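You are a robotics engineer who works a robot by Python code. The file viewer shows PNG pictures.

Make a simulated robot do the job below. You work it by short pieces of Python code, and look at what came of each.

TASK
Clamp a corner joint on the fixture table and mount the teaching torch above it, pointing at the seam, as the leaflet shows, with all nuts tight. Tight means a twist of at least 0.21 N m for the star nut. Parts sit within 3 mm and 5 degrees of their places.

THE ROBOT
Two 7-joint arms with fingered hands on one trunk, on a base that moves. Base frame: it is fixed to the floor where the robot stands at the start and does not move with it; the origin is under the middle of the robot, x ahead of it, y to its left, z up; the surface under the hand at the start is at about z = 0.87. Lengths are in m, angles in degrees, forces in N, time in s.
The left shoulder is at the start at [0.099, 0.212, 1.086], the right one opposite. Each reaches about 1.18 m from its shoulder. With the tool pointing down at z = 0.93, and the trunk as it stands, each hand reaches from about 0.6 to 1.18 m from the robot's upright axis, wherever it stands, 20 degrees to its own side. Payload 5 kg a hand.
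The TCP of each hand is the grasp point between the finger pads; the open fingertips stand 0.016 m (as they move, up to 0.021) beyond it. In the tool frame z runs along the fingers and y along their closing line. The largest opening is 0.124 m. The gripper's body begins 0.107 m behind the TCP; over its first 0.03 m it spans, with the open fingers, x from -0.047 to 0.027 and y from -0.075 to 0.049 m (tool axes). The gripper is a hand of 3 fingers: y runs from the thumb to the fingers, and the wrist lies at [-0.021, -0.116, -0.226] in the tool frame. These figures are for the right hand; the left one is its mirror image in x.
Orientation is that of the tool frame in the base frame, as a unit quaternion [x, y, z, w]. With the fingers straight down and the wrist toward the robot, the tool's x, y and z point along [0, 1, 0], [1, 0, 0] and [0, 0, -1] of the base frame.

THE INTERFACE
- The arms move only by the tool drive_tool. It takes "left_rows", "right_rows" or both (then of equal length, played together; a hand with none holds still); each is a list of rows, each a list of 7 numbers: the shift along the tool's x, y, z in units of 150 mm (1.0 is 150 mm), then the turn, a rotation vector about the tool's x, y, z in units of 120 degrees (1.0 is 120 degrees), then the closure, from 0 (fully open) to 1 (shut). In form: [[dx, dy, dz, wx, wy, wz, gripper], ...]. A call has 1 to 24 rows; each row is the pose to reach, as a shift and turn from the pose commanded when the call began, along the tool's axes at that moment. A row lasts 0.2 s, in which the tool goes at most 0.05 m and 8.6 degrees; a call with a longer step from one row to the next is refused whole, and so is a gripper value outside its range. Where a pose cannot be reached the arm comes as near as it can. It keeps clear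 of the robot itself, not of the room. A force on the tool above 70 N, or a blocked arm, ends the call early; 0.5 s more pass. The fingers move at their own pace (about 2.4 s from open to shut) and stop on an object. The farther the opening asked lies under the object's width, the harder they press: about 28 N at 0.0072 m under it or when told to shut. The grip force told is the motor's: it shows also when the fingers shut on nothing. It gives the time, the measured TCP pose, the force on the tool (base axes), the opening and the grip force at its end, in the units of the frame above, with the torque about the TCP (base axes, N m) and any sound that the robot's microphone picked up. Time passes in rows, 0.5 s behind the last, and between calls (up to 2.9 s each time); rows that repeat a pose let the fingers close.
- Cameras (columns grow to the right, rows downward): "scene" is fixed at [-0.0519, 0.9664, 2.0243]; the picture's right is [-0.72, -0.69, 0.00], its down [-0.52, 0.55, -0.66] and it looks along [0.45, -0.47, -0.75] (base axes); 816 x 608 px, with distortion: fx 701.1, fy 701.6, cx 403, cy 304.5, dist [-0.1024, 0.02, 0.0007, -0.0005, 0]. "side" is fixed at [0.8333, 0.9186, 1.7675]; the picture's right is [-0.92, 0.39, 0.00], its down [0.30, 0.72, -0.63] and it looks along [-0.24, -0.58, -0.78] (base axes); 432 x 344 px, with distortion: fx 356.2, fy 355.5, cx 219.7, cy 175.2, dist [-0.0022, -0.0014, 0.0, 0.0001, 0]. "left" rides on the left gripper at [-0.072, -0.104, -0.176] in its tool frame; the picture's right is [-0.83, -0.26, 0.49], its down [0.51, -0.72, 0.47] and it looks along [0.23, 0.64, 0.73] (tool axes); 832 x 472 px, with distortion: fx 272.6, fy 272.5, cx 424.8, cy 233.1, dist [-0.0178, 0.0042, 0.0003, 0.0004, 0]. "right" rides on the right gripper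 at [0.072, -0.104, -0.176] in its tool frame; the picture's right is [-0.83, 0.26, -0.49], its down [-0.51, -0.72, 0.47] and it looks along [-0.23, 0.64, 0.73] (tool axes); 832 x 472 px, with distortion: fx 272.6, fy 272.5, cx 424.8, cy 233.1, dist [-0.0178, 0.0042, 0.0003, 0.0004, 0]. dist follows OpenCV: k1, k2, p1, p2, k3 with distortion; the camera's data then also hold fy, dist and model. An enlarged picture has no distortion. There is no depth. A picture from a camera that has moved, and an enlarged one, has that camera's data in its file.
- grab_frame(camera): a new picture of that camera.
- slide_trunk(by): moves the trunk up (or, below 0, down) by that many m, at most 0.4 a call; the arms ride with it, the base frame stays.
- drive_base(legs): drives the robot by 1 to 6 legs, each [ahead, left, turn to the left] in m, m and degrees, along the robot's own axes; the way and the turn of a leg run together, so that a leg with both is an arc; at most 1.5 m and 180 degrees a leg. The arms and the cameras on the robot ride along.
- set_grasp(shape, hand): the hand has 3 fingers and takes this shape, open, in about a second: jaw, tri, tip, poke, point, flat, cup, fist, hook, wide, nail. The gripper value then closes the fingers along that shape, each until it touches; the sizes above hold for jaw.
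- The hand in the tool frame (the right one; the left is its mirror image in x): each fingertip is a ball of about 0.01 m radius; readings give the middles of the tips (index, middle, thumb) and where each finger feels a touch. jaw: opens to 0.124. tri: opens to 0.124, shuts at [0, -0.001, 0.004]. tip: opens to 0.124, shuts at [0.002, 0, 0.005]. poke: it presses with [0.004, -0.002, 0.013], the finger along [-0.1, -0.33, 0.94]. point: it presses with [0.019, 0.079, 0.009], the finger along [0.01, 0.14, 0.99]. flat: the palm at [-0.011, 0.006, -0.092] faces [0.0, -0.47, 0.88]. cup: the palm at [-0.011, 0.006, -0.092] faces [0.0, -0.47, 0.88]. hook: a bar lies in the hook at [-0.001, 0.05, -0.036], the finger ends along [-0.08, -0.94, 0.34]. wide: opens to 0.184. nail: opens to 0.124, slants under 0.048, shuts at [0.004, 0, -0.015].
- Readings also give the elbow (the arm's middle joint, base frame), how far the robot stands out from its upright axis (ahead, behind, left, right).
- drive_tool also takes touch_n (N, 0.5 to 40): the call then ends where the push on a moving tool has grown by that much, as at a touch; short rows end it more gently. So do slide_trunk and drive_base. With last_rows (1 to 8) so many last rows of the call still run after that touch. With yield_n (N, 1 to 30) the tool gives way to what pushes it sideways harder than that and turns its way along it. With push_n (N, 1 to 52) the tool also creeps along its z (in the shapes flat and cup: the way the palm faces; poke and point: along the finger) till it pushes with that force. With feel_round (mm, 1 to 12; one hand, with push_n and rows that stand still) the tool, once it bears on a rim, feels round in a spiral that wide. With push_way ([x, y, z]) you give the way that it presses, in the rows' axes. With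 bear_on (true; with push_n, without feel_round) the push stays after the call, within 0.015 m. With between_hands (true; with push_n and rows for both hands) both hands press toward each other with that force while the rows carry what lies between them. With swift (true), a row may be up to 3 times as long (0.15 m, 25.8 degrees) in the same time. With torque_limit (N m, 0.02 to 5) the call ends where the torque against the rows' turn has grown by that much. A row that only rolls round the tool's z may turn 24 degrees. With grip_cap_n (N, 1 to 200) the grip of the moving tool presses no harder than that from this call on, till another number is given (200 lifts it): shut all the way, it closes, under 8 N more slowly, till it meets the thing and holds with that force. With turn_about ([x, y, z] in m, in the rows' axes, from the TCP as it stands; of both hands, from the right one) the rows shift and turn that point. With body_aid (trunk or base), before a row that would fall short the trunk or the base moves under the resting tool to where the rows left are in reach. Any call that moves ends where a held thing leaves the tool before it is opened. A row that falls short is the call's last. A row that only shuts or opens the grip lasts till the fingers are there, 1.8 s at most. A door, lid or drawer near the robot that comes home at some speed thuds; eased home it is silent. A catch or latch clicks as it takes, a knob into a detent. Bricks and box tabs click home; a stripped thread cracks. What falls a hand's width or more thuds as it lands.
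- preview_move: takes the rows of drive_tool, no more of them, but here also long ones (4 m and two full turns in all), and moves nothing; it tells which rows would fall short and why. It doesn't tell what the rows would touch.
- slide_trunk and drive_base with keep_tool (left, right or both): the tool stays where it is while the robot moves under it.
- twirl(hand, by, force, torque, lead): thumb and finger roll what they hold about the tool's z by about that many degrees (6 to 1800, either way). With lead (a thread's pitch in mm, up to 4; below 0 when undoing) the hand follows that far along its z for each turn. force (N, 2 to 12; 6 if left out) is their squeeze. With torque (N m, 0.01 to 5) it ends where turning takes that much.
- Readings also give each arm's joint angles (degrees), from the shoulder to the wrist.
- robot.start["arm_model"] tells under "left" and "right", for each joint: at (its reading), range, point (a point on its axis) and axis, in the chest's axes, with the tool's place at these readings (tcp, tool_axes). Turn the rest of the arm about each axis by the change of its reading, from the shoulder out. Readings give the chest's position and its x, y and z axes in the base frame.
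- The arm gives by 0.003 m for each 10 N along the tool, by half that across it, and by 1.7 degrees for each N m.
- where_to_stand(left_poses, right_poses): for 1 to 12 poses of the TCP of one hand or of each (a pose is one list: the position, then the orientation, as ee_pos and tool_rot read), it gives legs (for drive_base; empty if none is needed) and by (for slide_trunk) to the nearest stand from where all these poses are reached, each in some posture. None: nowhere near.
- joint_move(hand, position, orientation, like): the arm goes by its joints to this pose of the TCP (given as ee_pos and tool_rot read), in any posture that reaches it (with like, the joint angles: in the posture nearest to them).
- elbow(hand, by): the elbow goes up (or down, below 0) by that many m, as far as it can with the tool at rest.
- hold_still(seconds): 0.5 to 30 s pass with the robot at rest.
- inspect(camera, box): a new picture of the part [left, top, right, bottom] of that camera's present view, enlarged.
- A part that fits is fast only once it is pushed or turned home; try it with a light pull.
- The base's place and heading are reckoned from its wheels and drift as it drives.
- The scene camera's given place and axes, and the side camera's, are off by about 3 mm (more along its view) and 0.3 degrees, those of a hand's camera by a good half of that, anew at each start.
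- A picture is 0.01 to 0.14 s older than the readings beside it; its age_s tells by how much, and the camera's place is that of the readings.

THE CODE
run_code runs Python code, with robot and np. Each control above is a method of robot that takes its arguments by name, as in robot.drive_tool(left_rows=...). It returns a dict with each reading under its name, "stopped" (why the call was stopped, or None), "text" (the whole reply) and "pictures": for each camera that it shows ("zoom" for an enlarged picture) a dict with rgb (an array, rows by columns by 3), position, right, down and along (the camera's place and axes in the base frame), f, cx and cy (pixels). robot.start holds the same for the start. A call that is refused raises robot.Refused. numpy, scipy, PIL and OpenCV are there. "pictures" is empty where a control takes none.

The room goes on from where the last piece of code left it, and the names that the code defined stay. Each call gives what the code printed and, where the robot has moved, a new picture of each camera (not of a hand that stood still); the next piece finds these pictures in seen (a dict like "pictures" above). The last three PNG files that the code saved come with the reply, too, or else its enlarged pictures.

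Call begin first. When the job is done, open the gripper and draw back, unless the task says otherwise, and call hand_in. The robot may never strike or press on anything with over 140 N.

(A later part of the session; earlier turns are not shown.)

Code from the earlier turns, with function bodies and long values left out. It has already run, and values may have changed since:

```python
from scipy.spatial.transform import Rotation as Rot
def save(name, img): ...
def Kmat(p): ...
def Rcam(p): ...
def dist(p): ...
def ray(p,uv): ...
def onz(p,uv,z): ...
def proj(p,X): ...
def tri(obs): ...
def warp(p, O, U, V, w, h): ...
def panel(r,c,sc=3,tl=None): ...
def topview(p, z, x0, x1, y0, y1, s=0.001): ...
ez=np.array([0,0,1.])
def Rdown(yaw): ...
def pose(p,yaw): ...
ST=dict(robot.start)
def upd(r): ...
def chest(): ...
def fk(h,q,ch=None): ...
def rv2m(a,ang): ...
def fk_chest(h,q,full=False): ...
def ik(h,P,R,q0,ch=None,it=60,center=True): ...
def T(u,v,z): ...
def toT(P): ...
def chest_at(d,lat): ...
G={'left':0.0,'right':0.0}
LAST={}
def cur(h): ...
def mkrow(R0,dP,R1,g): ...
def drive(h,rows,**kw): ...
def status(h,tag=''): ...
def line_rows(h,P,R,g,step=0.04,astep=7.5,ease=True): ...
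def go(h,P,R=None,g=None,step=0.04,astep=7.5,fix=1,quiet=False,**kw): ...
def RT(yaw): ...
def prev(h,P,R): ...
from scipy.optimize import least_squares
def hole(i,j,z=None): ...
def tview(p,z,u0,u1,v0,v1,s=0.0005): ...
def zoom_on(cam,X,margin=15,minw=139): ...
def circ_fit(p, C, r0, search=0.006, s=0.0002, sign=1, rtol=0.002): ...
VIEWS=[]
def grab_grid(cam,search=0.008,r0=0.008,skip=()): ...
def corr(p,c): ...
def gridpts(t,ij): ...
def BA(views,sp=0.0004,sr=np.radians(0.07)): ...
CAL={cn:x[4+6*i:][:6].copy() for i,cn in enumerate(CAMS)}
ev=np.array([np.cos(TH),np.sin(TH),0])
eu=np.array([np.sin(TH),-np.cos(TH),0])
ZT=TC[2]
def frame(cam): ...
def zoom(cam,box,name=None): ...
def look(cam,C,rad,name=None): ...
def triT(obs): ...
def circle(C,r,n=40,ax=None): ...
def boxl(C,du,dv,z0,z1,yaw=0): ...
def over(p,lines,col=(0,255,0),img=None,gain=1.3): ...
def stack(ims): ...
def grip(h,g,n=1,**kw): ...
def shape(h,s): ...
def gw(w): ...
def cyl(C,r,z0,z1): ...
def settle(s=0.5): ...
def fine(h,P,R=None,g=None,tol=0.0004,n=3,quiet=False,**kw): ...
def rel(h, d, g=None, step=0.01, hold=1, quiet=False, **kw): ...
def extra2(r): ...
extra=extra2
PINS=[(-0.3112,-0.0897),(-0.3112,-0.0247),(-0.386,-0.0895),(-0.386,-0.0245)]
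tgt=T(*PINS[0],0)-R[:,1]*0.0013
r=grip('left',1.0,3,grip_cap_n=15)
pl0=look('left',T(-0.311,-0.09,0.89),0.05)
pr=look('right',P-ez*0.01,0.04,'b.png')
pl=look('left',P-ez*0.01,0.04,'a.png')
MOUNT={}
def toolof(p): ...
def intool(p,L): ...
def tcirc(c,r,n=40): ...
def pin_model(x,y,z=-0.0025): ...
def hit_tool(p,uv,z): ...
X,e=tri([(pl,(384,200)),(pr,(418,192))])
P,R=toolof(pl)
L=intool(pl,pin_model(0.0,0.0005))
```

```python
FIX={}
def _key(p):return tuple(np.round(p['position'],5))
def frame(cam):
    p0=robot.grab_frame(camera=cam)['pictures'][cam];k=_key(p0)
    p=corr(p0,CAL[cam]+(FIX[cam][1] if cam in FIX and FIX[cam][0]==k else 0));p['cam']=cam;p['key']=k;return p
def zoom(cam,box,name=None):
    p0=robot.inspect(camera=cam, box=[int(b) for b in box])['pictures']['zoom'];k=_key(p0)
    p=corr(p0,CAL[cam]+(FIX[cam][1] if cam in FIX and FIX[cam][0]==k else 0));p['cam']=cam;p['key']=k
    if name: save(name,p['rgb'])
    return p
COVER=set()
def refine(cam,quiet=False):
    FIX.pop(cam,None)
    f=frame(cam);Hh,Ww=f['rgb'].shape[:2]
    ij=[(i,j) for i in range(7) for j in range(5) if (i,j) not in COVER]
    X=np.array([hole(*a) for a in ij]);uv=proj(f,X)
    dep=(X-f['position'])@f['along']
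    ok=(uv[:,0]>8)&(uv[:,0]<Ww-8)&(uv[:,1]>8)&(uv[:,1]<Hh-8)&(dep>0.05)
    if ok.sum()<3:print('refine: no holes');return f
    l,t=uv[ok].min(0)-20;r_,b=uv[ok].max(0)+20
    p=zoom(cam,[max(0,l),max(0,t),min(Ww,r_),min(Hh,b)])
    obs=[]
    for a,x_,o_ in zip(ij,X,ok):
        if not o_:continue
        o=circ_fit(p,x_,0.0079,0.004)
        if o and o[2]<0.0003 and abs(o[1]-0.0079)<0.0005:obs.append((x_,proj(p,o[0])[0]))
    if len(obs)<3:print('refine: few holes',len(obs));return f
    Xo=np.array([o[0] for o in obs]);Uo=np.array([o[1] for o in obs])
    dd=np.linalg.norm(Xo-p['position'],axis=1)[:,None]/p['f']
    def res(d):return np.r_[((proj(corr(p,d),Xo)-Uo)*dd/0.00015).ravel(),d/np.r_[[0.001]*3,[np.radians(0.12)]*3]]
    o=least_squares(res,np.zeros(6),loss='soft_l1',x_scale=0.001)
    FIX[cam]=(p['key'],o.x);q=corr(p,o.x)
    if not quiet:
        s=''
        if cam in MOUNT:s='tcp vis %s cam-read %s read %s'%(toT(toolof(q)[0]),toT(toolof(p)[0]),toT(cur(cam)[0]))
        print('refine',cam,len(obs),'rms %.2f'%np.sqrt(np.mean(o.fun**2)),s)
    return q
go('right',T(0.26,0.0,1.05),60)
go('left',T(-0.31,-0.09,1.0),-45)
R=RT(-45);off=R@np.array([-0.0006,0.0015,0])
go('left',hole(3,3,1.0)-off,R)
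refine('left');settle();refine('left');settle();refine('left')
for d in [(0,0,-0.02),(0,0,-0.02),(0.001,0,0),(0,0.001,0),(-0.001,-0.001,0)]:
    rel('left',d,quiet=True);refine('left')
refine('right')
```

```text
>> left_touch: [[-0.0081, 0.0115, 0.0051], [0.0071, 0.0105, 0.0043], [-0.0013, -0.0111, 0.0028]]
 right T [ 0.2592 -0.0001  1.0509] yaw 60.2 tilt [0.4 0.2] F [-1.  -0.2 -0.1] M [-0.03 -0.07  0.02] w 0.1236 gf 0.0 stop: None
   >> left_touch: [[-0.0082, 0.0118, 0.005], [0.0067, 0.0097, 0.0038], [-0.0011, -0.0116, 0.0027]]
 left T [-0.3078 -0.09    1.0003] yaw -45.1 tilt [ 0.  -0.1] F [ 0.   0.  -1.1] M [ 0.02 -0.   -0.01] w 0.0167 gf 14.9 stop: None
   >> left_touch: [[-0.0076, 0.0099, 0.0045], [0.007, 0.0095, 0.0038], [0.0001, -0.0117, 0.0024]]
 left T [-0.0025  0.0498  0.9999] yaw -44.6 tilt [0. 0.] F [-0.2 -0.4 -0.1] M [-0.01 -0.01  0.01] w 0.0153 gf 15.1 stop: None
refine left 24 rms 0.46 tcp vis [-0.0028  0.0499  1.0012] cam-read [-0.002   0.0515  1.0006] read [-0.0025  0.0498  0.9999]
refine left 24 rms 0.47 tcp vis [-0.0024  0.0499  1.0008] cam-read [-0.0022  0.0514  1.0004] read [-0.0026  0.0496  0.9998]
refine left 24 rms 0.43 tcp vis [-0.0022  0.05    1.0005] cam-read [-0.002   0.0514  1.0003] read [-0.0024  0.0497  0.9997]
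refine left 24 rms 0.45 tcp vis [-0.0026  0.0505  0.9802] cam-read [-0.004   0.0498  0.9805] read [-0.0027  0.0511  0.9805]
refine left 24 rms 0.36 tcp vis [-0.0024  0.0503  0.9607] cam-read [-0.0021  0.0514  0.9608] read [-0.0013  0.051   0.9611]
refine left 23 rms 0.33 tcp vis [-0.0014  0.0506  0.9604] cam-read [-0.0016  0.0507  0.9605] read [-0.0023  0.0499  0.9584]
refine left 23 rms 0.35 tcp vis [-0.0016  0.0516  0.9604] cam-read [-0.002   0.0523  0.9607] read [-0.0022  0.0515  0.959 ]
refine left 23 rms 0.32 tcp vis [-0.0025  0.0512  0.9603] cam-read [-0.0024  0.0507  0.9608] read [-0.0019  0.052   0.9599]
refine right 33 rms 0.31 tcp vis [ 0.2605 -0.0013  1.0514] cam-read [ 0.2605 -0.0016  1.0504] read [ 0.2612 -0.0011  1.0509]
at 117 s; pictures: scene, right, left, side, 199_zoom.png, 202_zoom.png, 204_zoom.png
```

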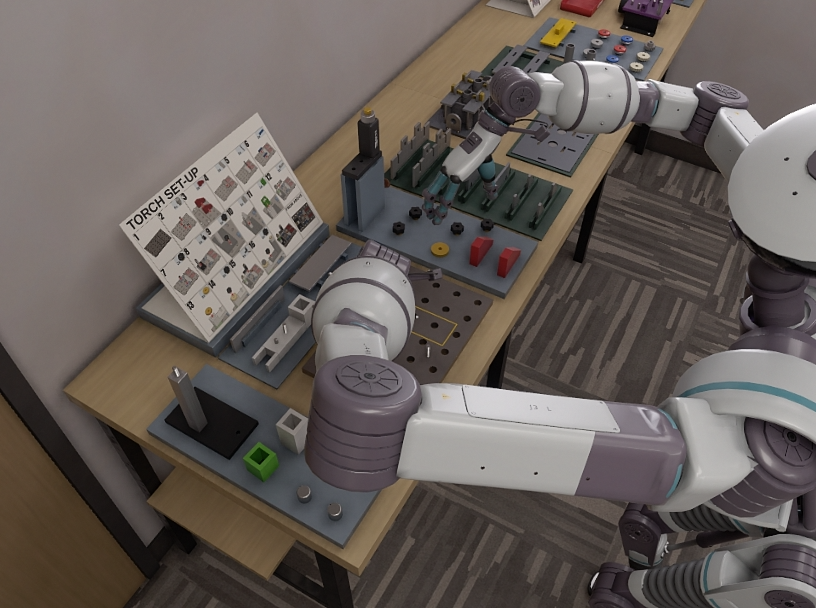

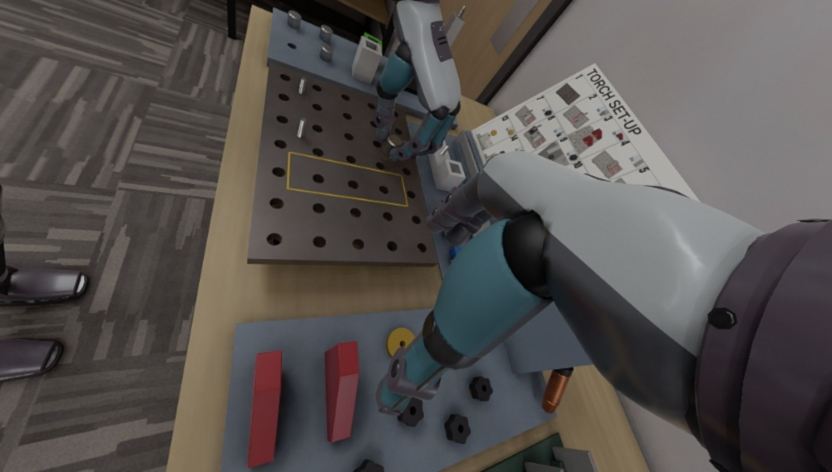

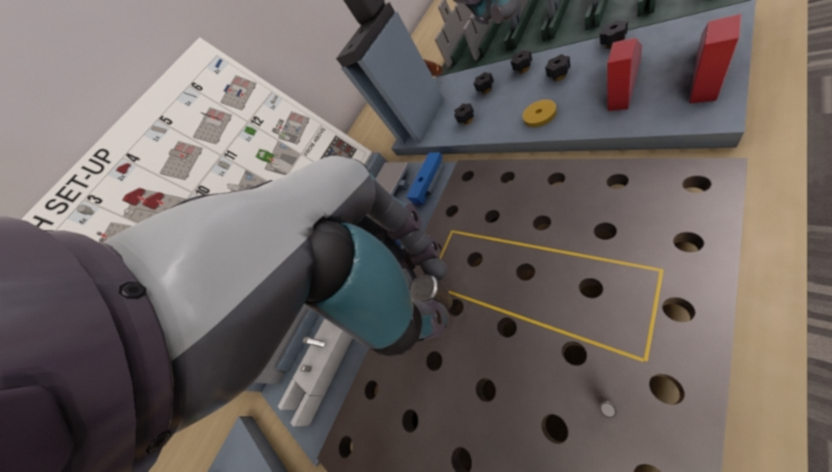

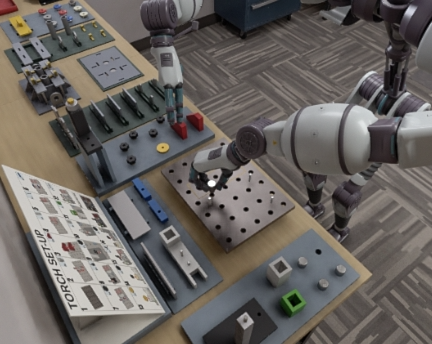

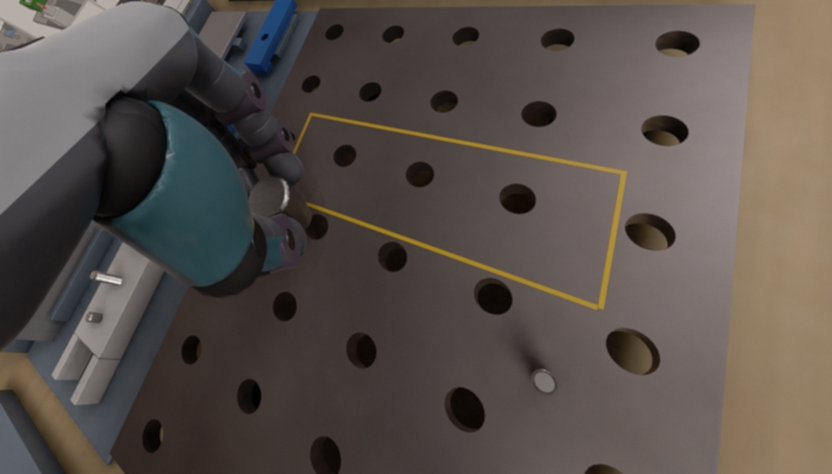

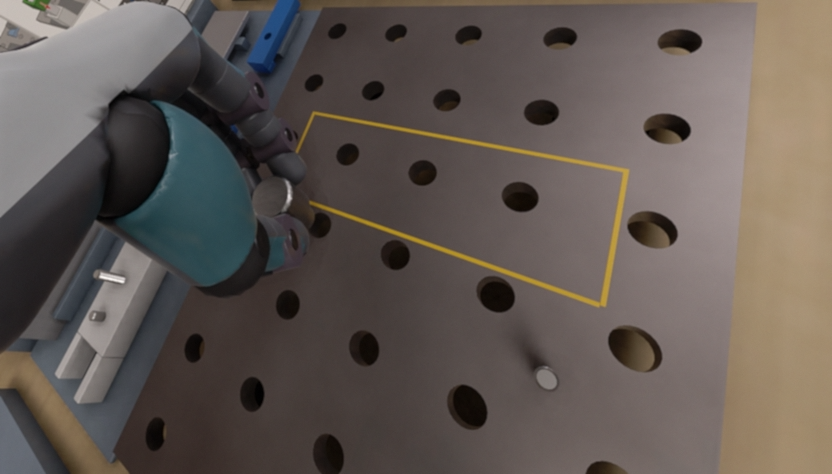

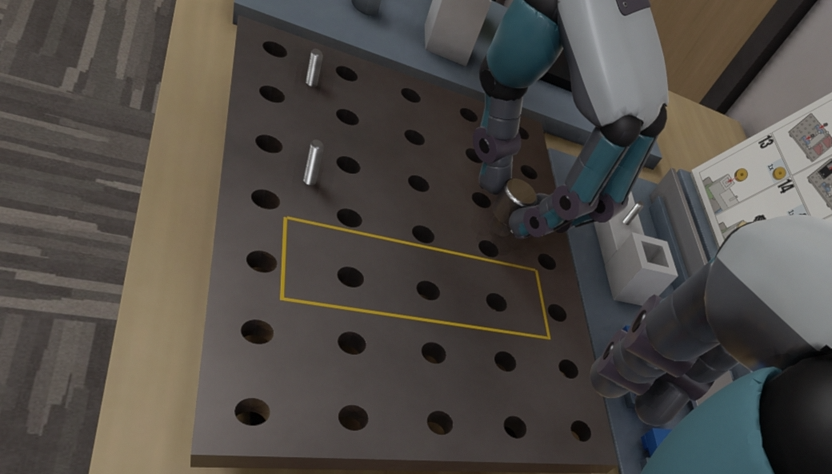

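```python
EST={}
def meas(h):return np.array(ST[h+'_ee_pos'],float),Rot.from_quat(ST[h+'_tool_rot']).as_matrix()
def cur(h):
    Pm,Rm=meas(h)
    if h not in EST or np.linalg.norm(EST[h][0]-Pm)>0.0045 or Rot.from_matrix(EST[h][1].T@Rm).magnitude()>np.radians(1.5):EST[h]=(Pm,Rm)
    return EST[h][0].copy(),EST[h][1].copy()
def drive(h,rows,**kw):
    P0,R0=cur(h)
    r=robot.drive_tool(**{h+'_rows':rows},**kw);upd(r);G[h]=rows[-1][6];LAST['r']=r
    Pm,Rm=meas(h);a=np.array(rows[-1])
    if r['stopped'] or 'out of reach' in r['text'] or any(k in kw for k in('push_n','yield_n','turn_about')):EST[h]=(Pm,Rm)
    else:
        P=P0+R0@a[:3]*0.15;R=R0@Rot.from_rotvec(a[3:6]*np.radians(120)).as_matrix()
        al=min(0.4,np.linalg.norm(a[:3])*0.15*3+np.linalg.norm(a[3:6]))
        P=P+al*(Pm-P);R=R@Rot.from_rotvec(al*Rot.from_matrix(R.T@Rm).as_rotvec()).as_matrix()
        EST[h]=(P,R)
    return r
def vis(h,quiet=True):
    q=refine(h,quiet)
    if h in FIX:EST[h]=toolof(q)
    return q
def align(h,P,R,n=2,tol=0.0003):
    if np.isscalar(R):R=RT(R)
    for k in range(n):
        vis(h);P0,R0=cur(h)
        if np.linalg.norm(P0-P)<tol and np.degrees(Rot.from_matrix(R0.T@R).magnitude())<0.2:break
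        go(h,P,R,quiet=True,step=0.01)
    else: vis(h)
    status(h,'aligned')
def mforce(h,s=0.6):
    r=settle(s);F=np.array(r.get(h+'_mean force',r[h+'_wrist_force']));return np.array([F@eu,F@ev,F[2]])
R=RT(-45);off=R@np.array([-0.0006,0.0015,0])
align('left',hole(3,3,0.946)-off,R)
pl=look('left',hole(3,3,0.915),0.03);refine('right');pr=look('right',hole(3,3,0.915),0.03)
L=intool(pl,pin_model(-0.0006,0.0015))+[circle(hole(3,3),0.008)]
save('a.png',stack([over(pl,L),over(pr,L)]))
r=rel('left',(0,0,-0.024),step=0.002,touch_n=4)
```

```text
aligned left T [-0.0014  0.0492  0.9461] yaw -45.1 tilt [0.  0.1] F [ 0.5 -0.4 -2.1] M [-0.02  0.04  0.  ] w 0.0160 gf 15.0 stop: None
refine right 30 rms 0.26 tcp vis [ 0.2604 -0.0014  1.0515] cam-read [ 0.2605 -0.0017  1.0504] read [ 0.2612 -0.0012  1.051 ]
   >> left_touch: [[-0.0096, 0.0108, 0.0044], [0.0071, 0.0108, 0.0035], [0.0002, -0.0109, 0.0027]] | stopped in row 6 (left hand): the force on the tool changed by as much as was asked; the commanded pose now lies on the row's line, as far along as the tool got
 left T [-0.0012  0.0503  0.9379] yaw -45.2 tilt [0.1 0.1] F [ 0.8  0.7 -2.1] M [ 0.01 -0.02  0.01] w 0.0159 gf 15.5 stop: stopped in row 6 (left hand): the force on the tool changed by as much as was asked; the commanded pose now lies on the row's line, as far along as the tool got
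at 121 s; pictures: scene, left, side, a.png
```

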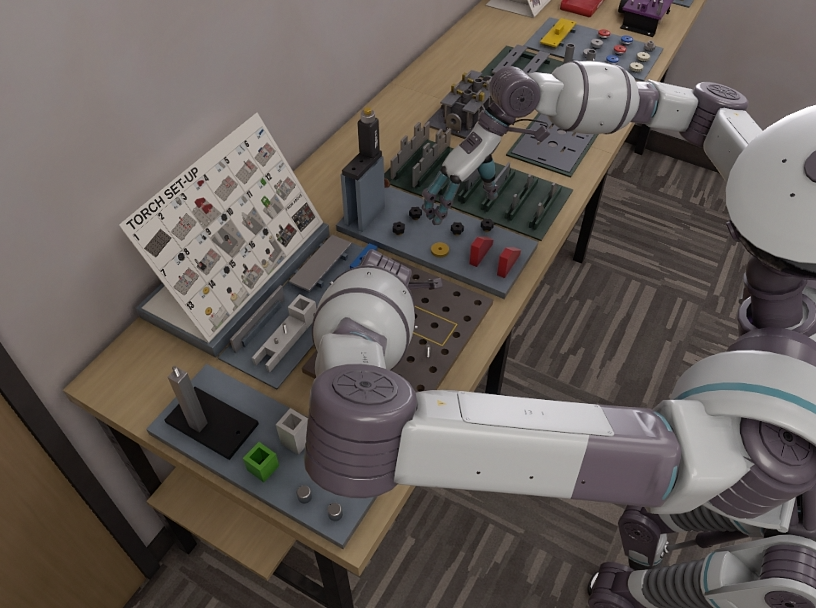

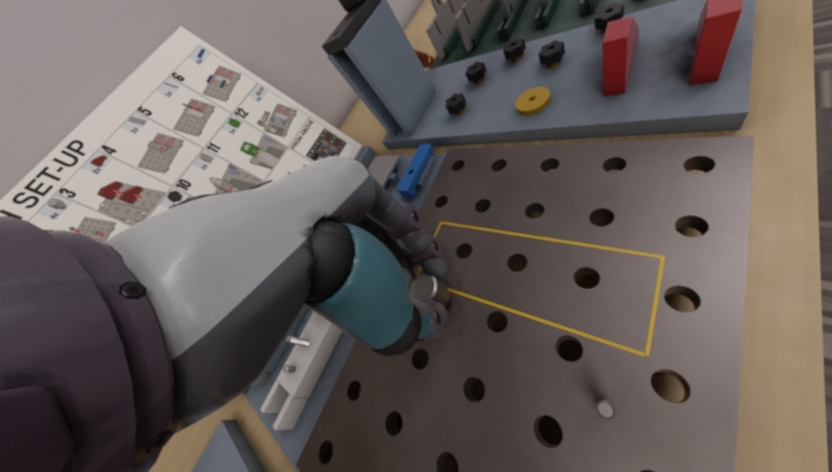

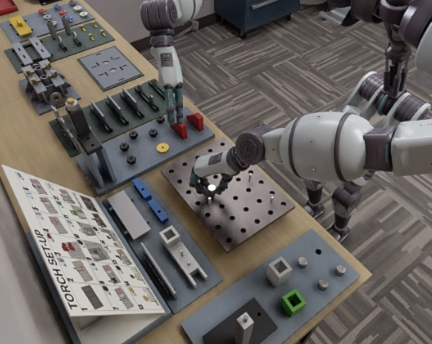

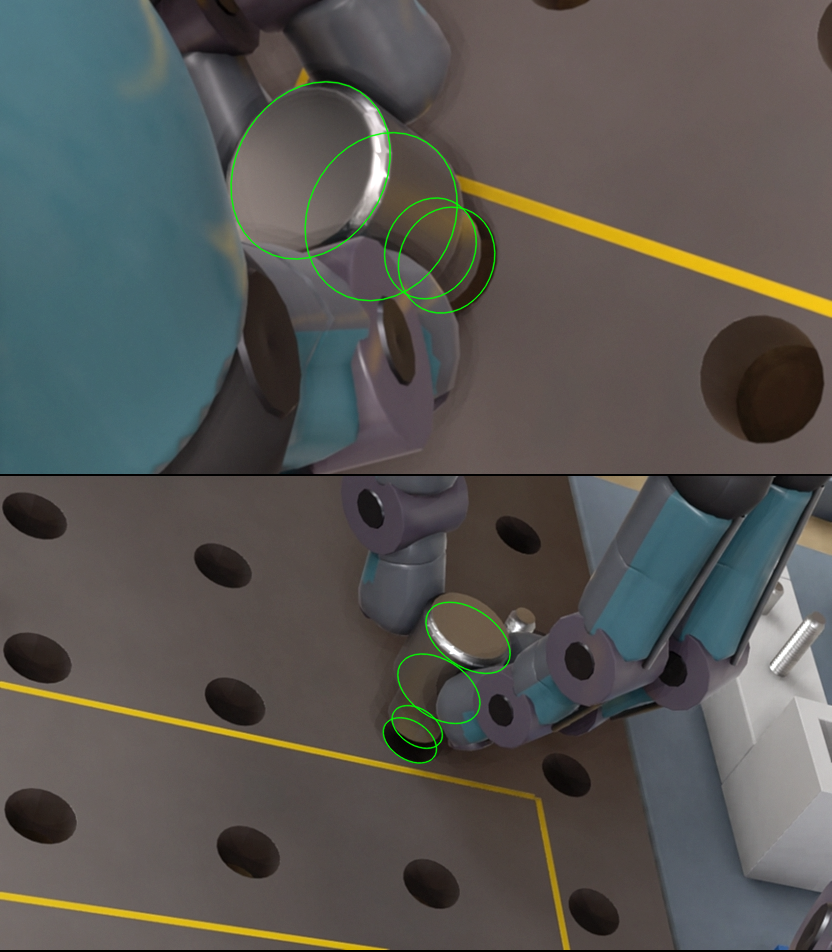

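```python
vis('left',False);print(mforce('left'))
r=drive('left',[[0,0,0,0,0,0,1]]*3,push_n=6,feel_round=3);extra(r);status('left')
vis('left',False)
pl=look('left',hole(3,3,0.915),0.03);refine('right');pr=look('right',hole(3,3,0.915),0.03)
L=cyl(hole(3,3),0.012,ZT,ZT+0.021)
save('a.png',stack([over(pl,L),over(pr,L)]))
```

```text
refine left 22 rms 0.29 tcp vis [-0.001   0.0499  0.9383] cam-read [-0.0009  0.0503  0.9382] read [-0.0012  0.0503  0.9379]
[ 0.8026  1.2136 -1.58  ]
   >> left_mean force: [1.48, -0.86, 2.56] | left_touch: [[-0.0089, 0.0105, 0.0049], [0.0068, 0.0093, 0.0037], [-0.0011, -0.0127, 0.0035]] | right_mean force: [0.01, 0.05, 0.03] | the left tool went since the first touch: [0.0024, -0.0008, 0.0002]
 left T [-0.0006  0.0513  0.923 ] yaw -45.0 tilt [-0.1 -0. ] F [-1.2 -3.1  0.2] M [-0.03  0.01  0.02] w 0.0161 gf 15.1 stop: None
refine left 21 rms 0.33 tcp vis [-0.0001  0.0522  0.9249] cam-read [-0.0003  0.0527  0.9259] read [-0.0006  0.0513  0.923 ]
refine right 28 rms 0.28 tcp vis [ 0.2603 -0.0016  1.0518] cam-read [ 0.2603 -0.002   1.0509] read [ 0.2612 -0.0012  1.051 ]
at 140 s; pictures: scene, left, side, a.png
```

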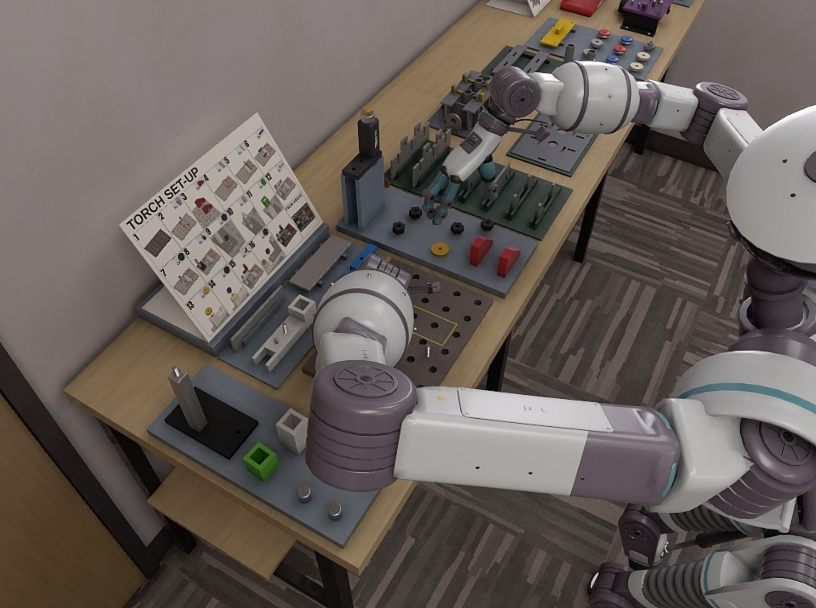

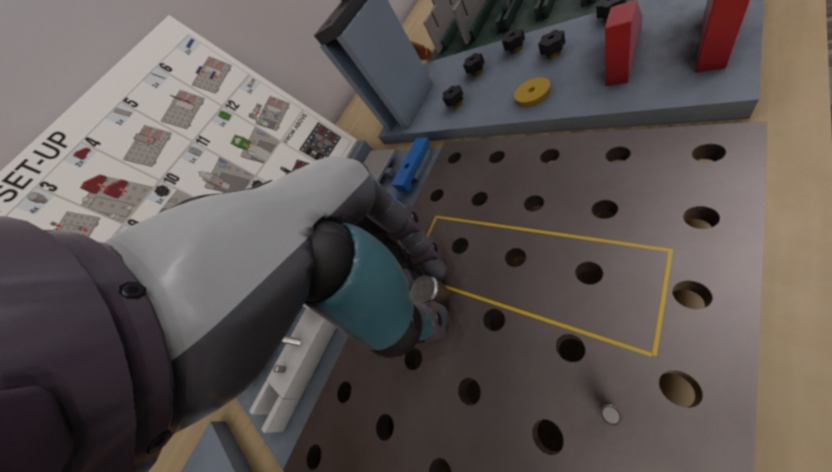

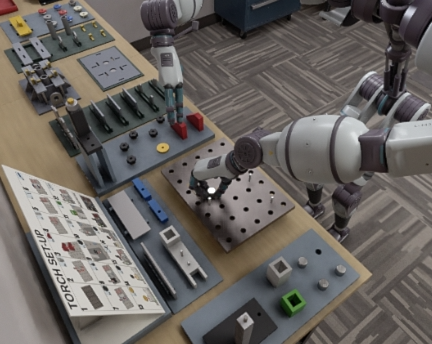

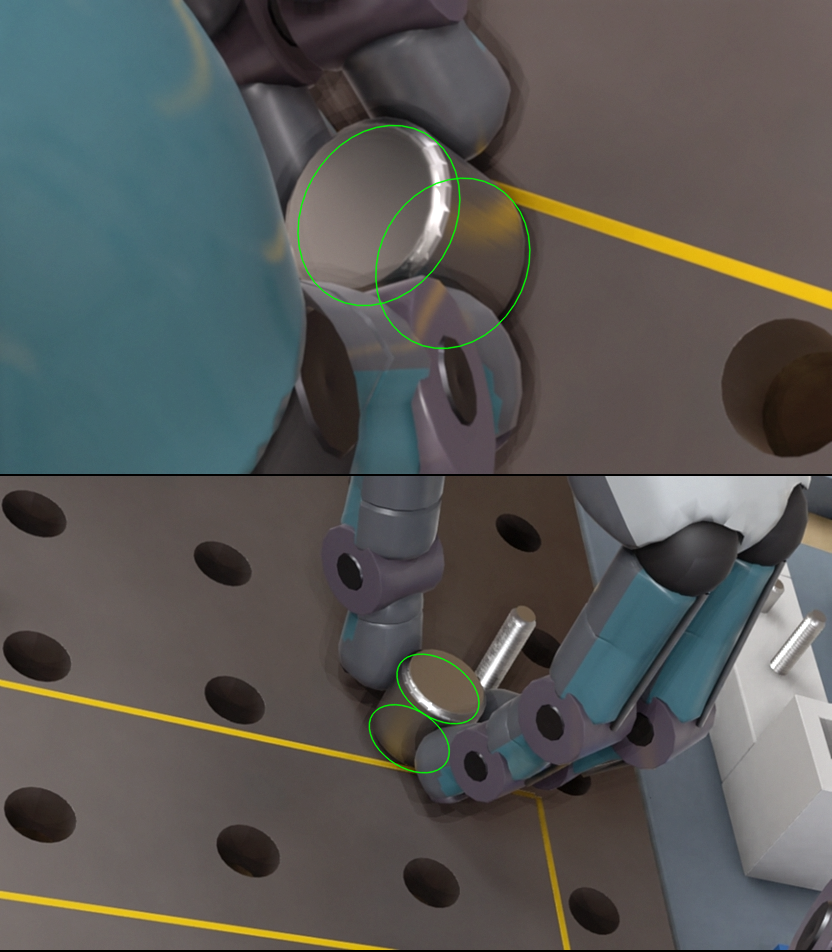

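```python
grip('left',gw(0.036),2);rel('left',(0,0,0.07),step=0.015)
COVER.add((3,3))
vis('left');pl=look('left',hole(3,3,0.915),0.03);refine('right',True);pr=look('right',hole(3,3,0.915),0.03)
L=cyl(hole(3,3),0.012,ZT,ZT+0.023)
save('a.png',stack([over(pl,L),over(pr,L)]))
POFF=np.array([-0.001,-0.0003,0])
def pick_pin(k,yaw):
    R=RT(yaw);tgt=T(*PINS[k],0)-R@POFF
    go('left',tgt+ez*0.99,R,g=gw(0.042),quiet=True)
    go('left',tgt+ez*0.925,R,quiet=True)
    go('left',tgt+ez*0.925,R,quiet=True)
    r=rel('left',(0,0,-0.0365),touch_n=4)
    assert not r['stopped']
    grip('left',1.0,3,grip_cap_n=15);status('left')
    assert 0.012<ST['left_grip_width']<0.02
    rel('left',(0,0,0.015),step=0.003,quiet=True);rel('left',(0,0,0.095),step=0.02)
    p=look('left',cur('left')[0]-ez*0.01,0.03)
    return over(p,intool(p,pin_model(POFF[0],POFF[1],-0.0045)))
save('b.png',pick_pin(1,-45))
```

```text
left T [-0.      0.0528  0.9946] yaw -45.1 tilt [-0.  0.] F [-0.5 -0.9  0.1] M [ 0.    0.   -0.02] w 0.0369 gf 0.1 stop: None
 left T [-0.3117 -0.024   0.8884] yaw -45.0 tilt [-0. -0.] F [ 1.1  0.  -0.6] M [-0.01 -0.02  0.05] w 0.0421 gf 0.1 stop: None
 left T [-0.3117 -0.024   0.8884] yaw -45.0 tilt [-0. -0.] F [-0.4  1.2  0.1] M [-0.01  0.01  0.01] w 0.0167 gf 12.7 stop: None
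   >> left_touch: [[-0.0087, 0.0113, 0.0048], [0.0078, 0.0107, 0.0041], [-0.0009, -0.0109, 0.0026]]
 left T [-0.3119 -0.0243  0.9987] yaw -45.1 tilt [-0.1 -0. ] F [ 0.1 -0.4 -0.3] M [0.03 0.   0.03] w 0.0158 gf 14.6 stop: None
at 155 s; pictures: scene, left, side, a.png, b.png
```

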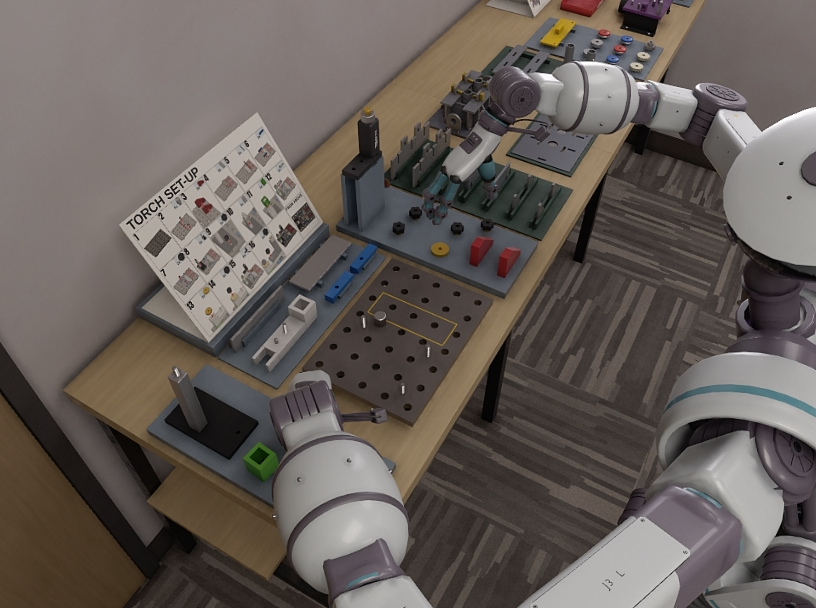

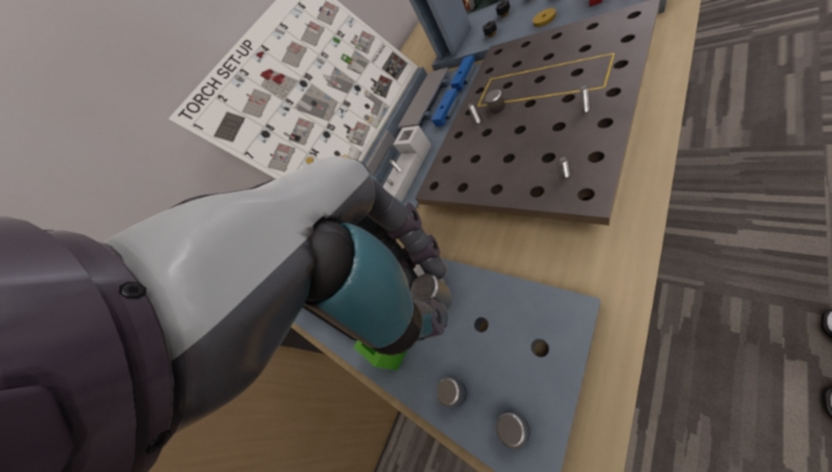

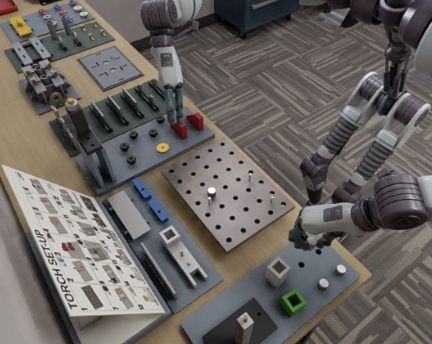

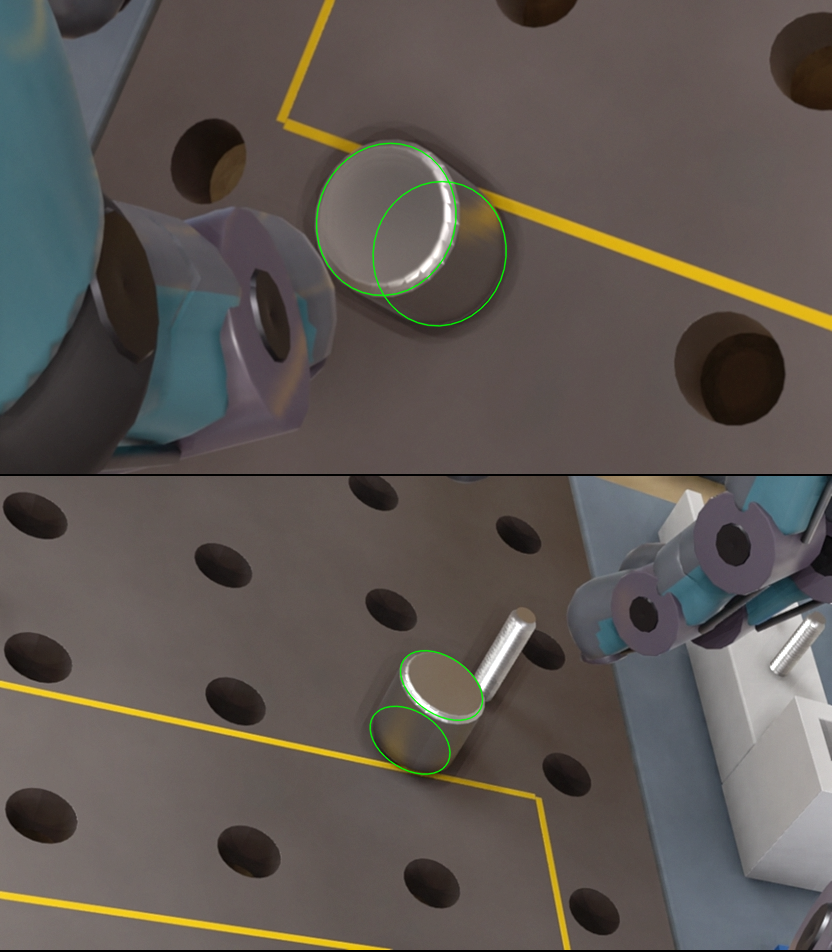

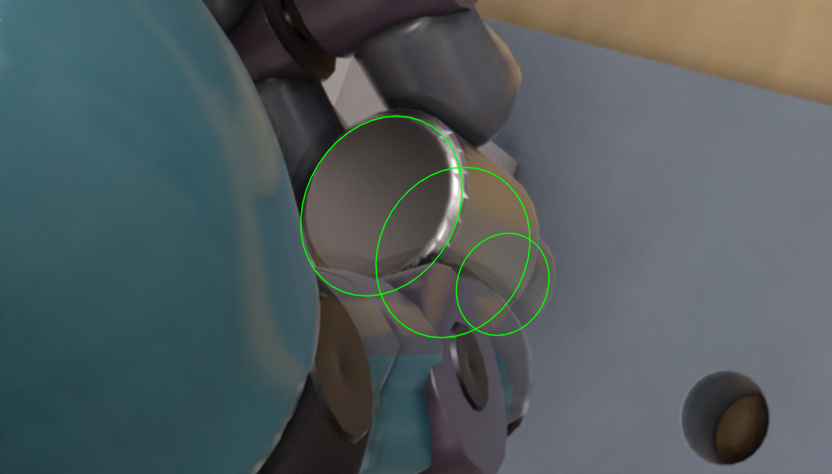

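```python
def put_pin(i,j,yaw,off=np.array([-0.0012,0.0002,0])):
    R=RT(yaw);tgt=hole(i,j,0)-R@off
    go('left',tgt+ez*1.0,R,quiet=True)
    go('left',tgt+ez*0.96,R,quiet=True)
    align('left',tgt+ez*0.946,R)
    r=rel('left',(0,0,-0.025),step=0.002,touch_n=4)
    vis('left');status('left')
    if cur('left')[0][2]>0.927:
        r=drive('left',[[0,0,0,0,0,0,1]]*3,push_n=6,feel_round=3);extra(r);vis('left');status('left')
    return cur('left')[0][2]<0.927
def let_pin(i,j):
    grip('left',gw(0.036),2);rel('left',(0,0,0.075),step=0.015,quiet=True)
    COVER.add((i,j))
    vis('left');pl=look('left',hole(i,j,0.915),0.03)
    return over(pl,cyl(hole(i,j),0.012,ZT,ZT+0.023))
ok=put_pin(3,1,8);print(ok)
if ok:save('a.png',let_pin(3,1))
```

```text
aligned left T [-0.0051 -0.0511  0.9644] yaw 7.6 tilt [0.4 0.1] F [ 0.8  0.  -2. ] M [-0.   -0.01 -0.01] w 0.0162 gf 14.6 stop: None
   >> left_touch: [[-0.0095, 0.0115, 0.0047], [0.0074, 0.0108, 0.0049], [-0.0012, -0.0111, 0.0037]] | left hand out of reach, approached as far as the arm can: row 11 (row 11: joint 1, 2 at its end (1 is at the shoulder); short by 0.003 m and 0.0 degrees)
 left T [-0.0082 -0.0516  0.9458] yaw 7.5 tilt [ 1.  -0.1] F [ 0.  -0.4 -1.2] M [ 0.01 -0.01  0.02] w 0.0162 gf 15.1 stop: None
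 left T [-0.007  -0.0512  0.946 ] yaw 7.5 tilt [ 1.1 -0. ] F [ 0.  -0.4 -1.2] M [ 0.01 -0.01  0.02] w 0.0162 gf 15.1 stop: None
   >> left_mean force: [0.18, 0.37, 1.33] | left_touch: [[-0.0077, 0.0113, 0.0044], [0.0076, 0.01, 0.0054], [-0.0008, -0.0113, 0.0028]] | left hand out of reach, approached as far as the arm can: row 3 (row 3: joint 1, 2 at its end (1 is at the shoulder); short by 0.0 m and 0.0 degrees) | right_mean force: [-0.02, -0.01, -0.06] | the left tool went since the first touch: [0.0015, 0.0007, 0.0001]
 left T [-0.0082 -0.05    0.9403] yaw 7.6 tilt [ 1. -0.] F [-0.8  0.8  0.5] M [ 0.02 -0.    0.02] w 0.0162 gf 14.9 stop: None
False
at 180 s; pictures: scene, left, side, 264_zoom.png, 267_zoom.png, 270_zoom.png
```

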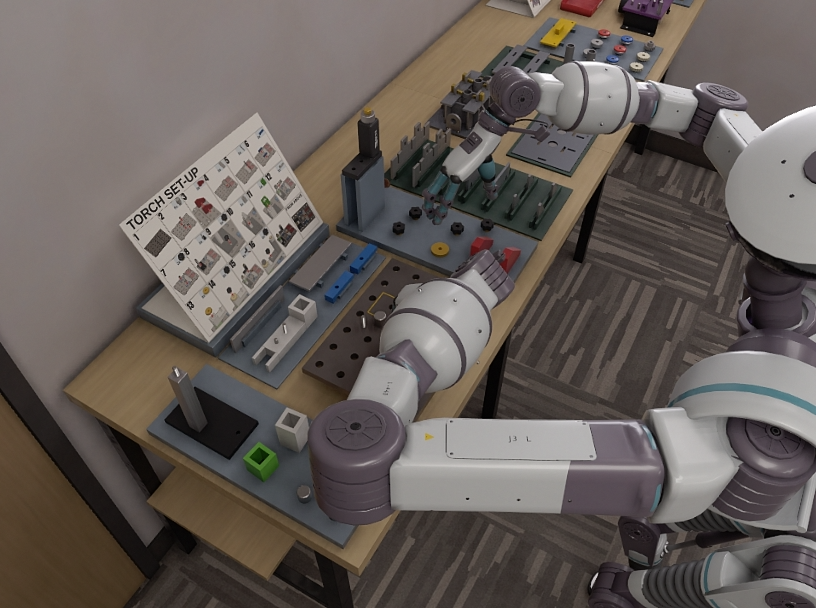

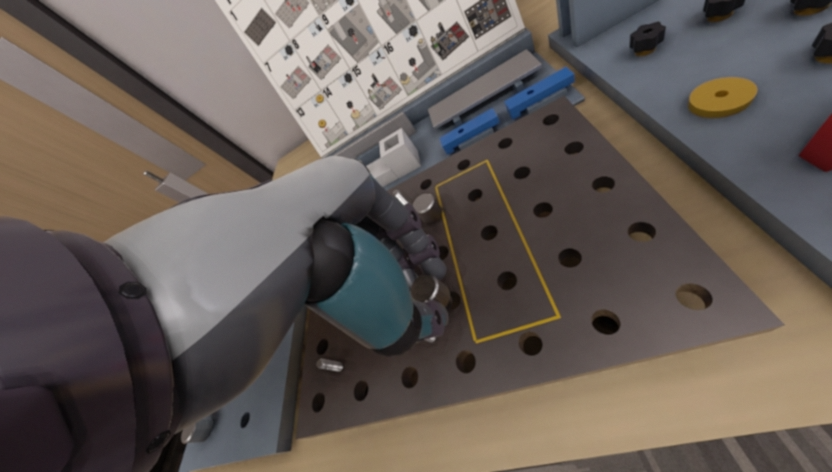

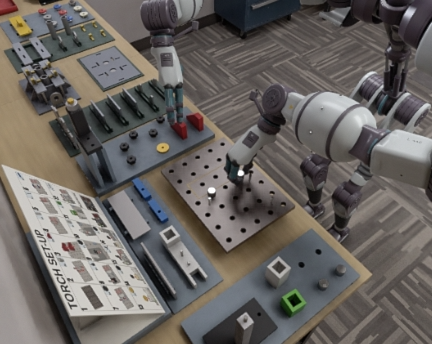

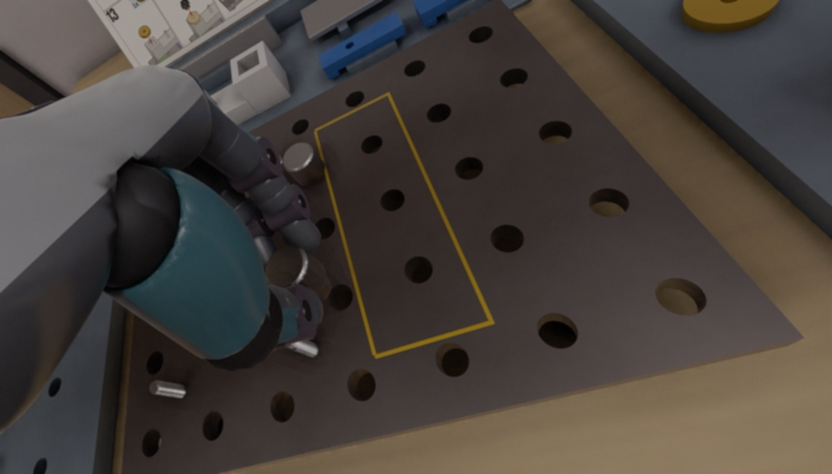

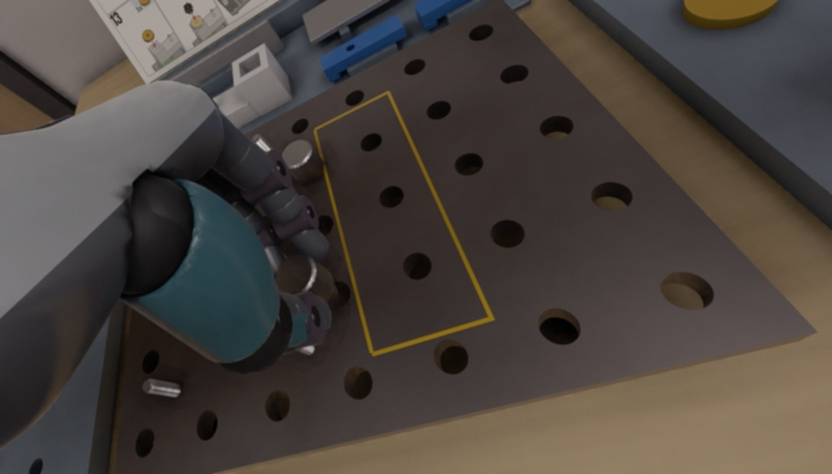

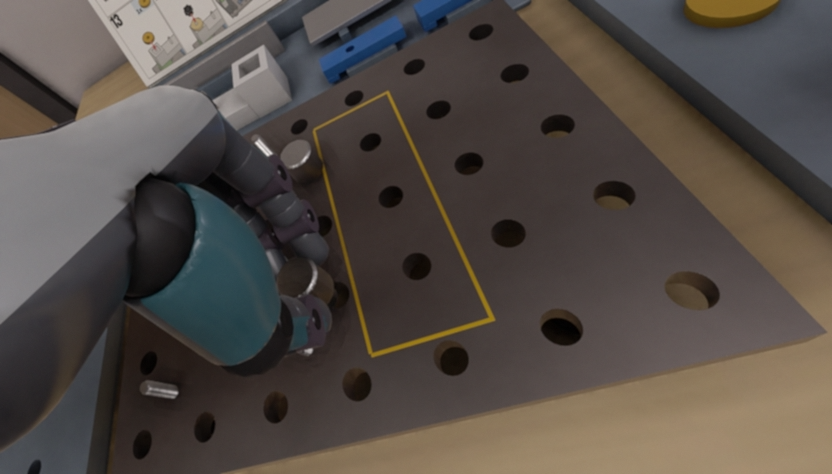

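```python
print(ST['left_joint angles'],ST['right_joint angles'])
rel('left',(0,0,0.08),step=0.01)
print(ST['left_joint angles'],ST['left_elbow'])
P,R=cur('left')
for q0 in([90,55,-55,120,68,-80,36],[39,60,0,90,60,-70,25],ST['left_joint angles']):
    q,err,mg,pts=ik('left',P,R,q0,it=100);print(np.round(q),round(err,4),round(mg),toT(pts[3]))
```

```text
[-66.1, 146.6, 74.8, 122.6, 44.9, -83.7, 104.6] [90.9, 63.8, -60.9, 107.5, 95.5, -66.2, -21.5]
   >> left_touch: [[-0.0083, 0.0109, 0.0048], [0.0077, 0.0094, 0.0041], [-0.0006, -0.0112, 0.0028]]
 left T [-0.0079 -0.0504  1.0199] yaw 7.6 tilt [ 1. -0.] F [-0.5 -0.3 -1. ] M [-0.01 -0.03  0.02] w 0.0162 gf 15.1 stop: None
[-57.5, 146.4, 76.6, 124.3, 54.3, -84.7, 103.3] [0.2644, 0.7135, 1.3306]
[115.  35. -95. 124.  52. -90.  99.] 0.0 20 [-0.4581 -0.2063  1.277 ]
[114.  35. -94. 124.  51. -91.  98.] 0.0 20 [-0.4585 -0.2065  1.2714]
[-49. 147.  67. 124.  57. -78. 108.] 0.0151 0 [-0.4465 -0.2147  1.3852]
at 182 s; pictures: scene, left, side
```

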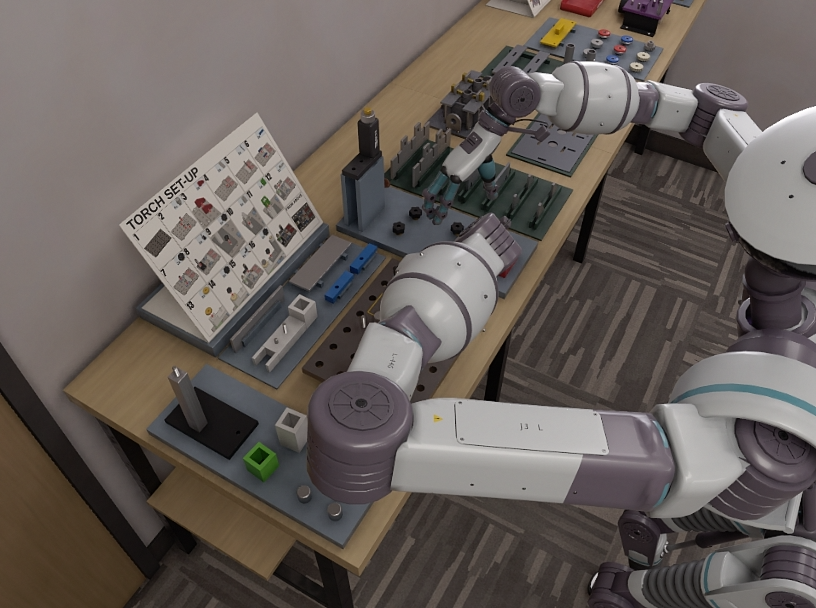

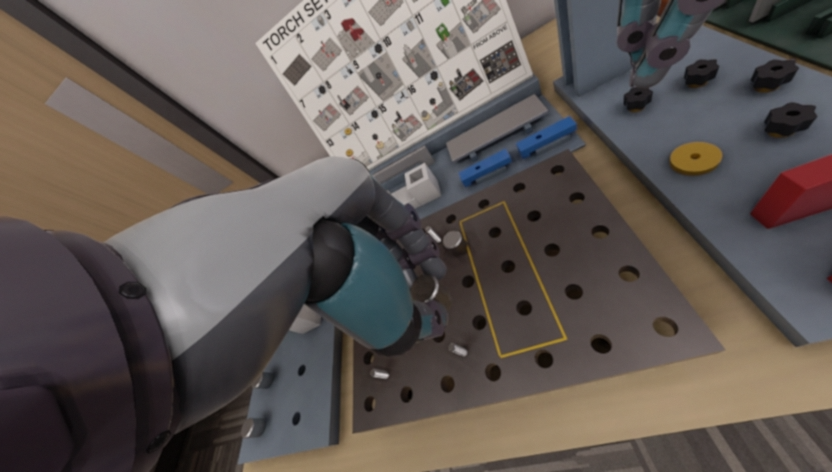

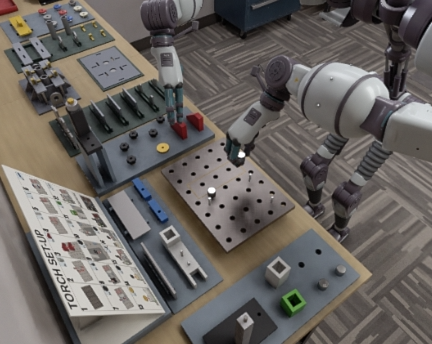

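```python
def simjoint(h,q1):
    q0=np.array(ST[h+'_joint angles'],float)
    for s in np.linspace(0,1,7):
        P,R,pts,_=fk(h,q0+(q1-q0)*s);print('%.2f'%s,'tcp',toT(P),'z-axis %.0f'%np.degrees(np.arccos(-R[2,2])),'elbow',toT(pts[3]))
go('left',T(-0.1,-0.08,1.15),0)
go('left',T(-0.33,-0.2,1.2),-25)
print(ST['left_joint angles'])
P,R=cur('left')
q,err,mg,pts=ik('left',P,R,[90,55,-55,120,68,-80,36],it=60);print(np.round(q),err,mg)
simjoint('left',q)
```

```text
>> left_touch: [[-0.0079, 0.0118, 0.0044], [0.0077, 0.0094, 0.0042], [-0.0014, -0.0119, 0.0021]]
 left T [-0.0993 -0.0795  1.15  ] yaw -0.1 tilt [-0.  0.] F [-0.3 -0.1 -1.5] M [-0.06  0.02  0.  ] w 0.0165 gf 15.5 stop: None
   >> left_touch: [[-0.0088, 0.0105, 0.0044], [0.0078, 0.0098, 0.0039], [-0.0009, -0.011, 0.0027]]
 left T [-0.3295 -0.1993  1.2002] yaw -25.0 tilt [-0.  0.] F [ 0.6  0.1 -0.9] M [-0.01  0.02  0.  ] w 0.0165 gf 15.1 stop: None
[-29.6, 88.9, 79.0, 137.6, 93.6, -73.4, 24.5]
[ 88.  92. -39. 138.  94. -71.  24.] 1.1102230246251565e-16 6.133326432305978
code32:5: RuntimeWarning: invalid value encountered in arccos
  P,R,pts,_=fk(h,q0+(q1-q0)*s);print('%.2f'%s,'tcp',toT(P),'z-axis %.0f'%np.degrees(np.arccos(-R[2,2])),'elbow',toT(pts[3]))
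0.00 tcp [-0.3295 -0.1972  1.2011] z-axis nan elbow [-0.6944 -0.59    1.2847]
0.17 tcp [-0.3239 -0.1961  1.2008] z-axis nan elbow [-0.6941 -0.5852  1.2862]
0.33 tcp [-0.3206 -0.1956  1.201 ] z-axis nan elbow [-0.6938 -0.5826  1.2899]
0.50 tcp [-0.32   -0.1957  1.2013] z-axis 0 elbow [-0.6936 -0.5829  1.2943]
0.67 tcp [-0.3218 -0.1964  1.2015] z-axis 0 elbow [-0.6937 -0.5862  1.2979]
0.83 tcp [-0.3254 -0.1977  1.2012] z-axis 0 elbow [-0.694  -0.5918  1.2993]
1.00 tcp [-0.3295 -0.1993  1.2002] z-axis nan elbow [-0.6943 -0.5985  1.2975]
at 185 s; pictures: scene, left, side
```

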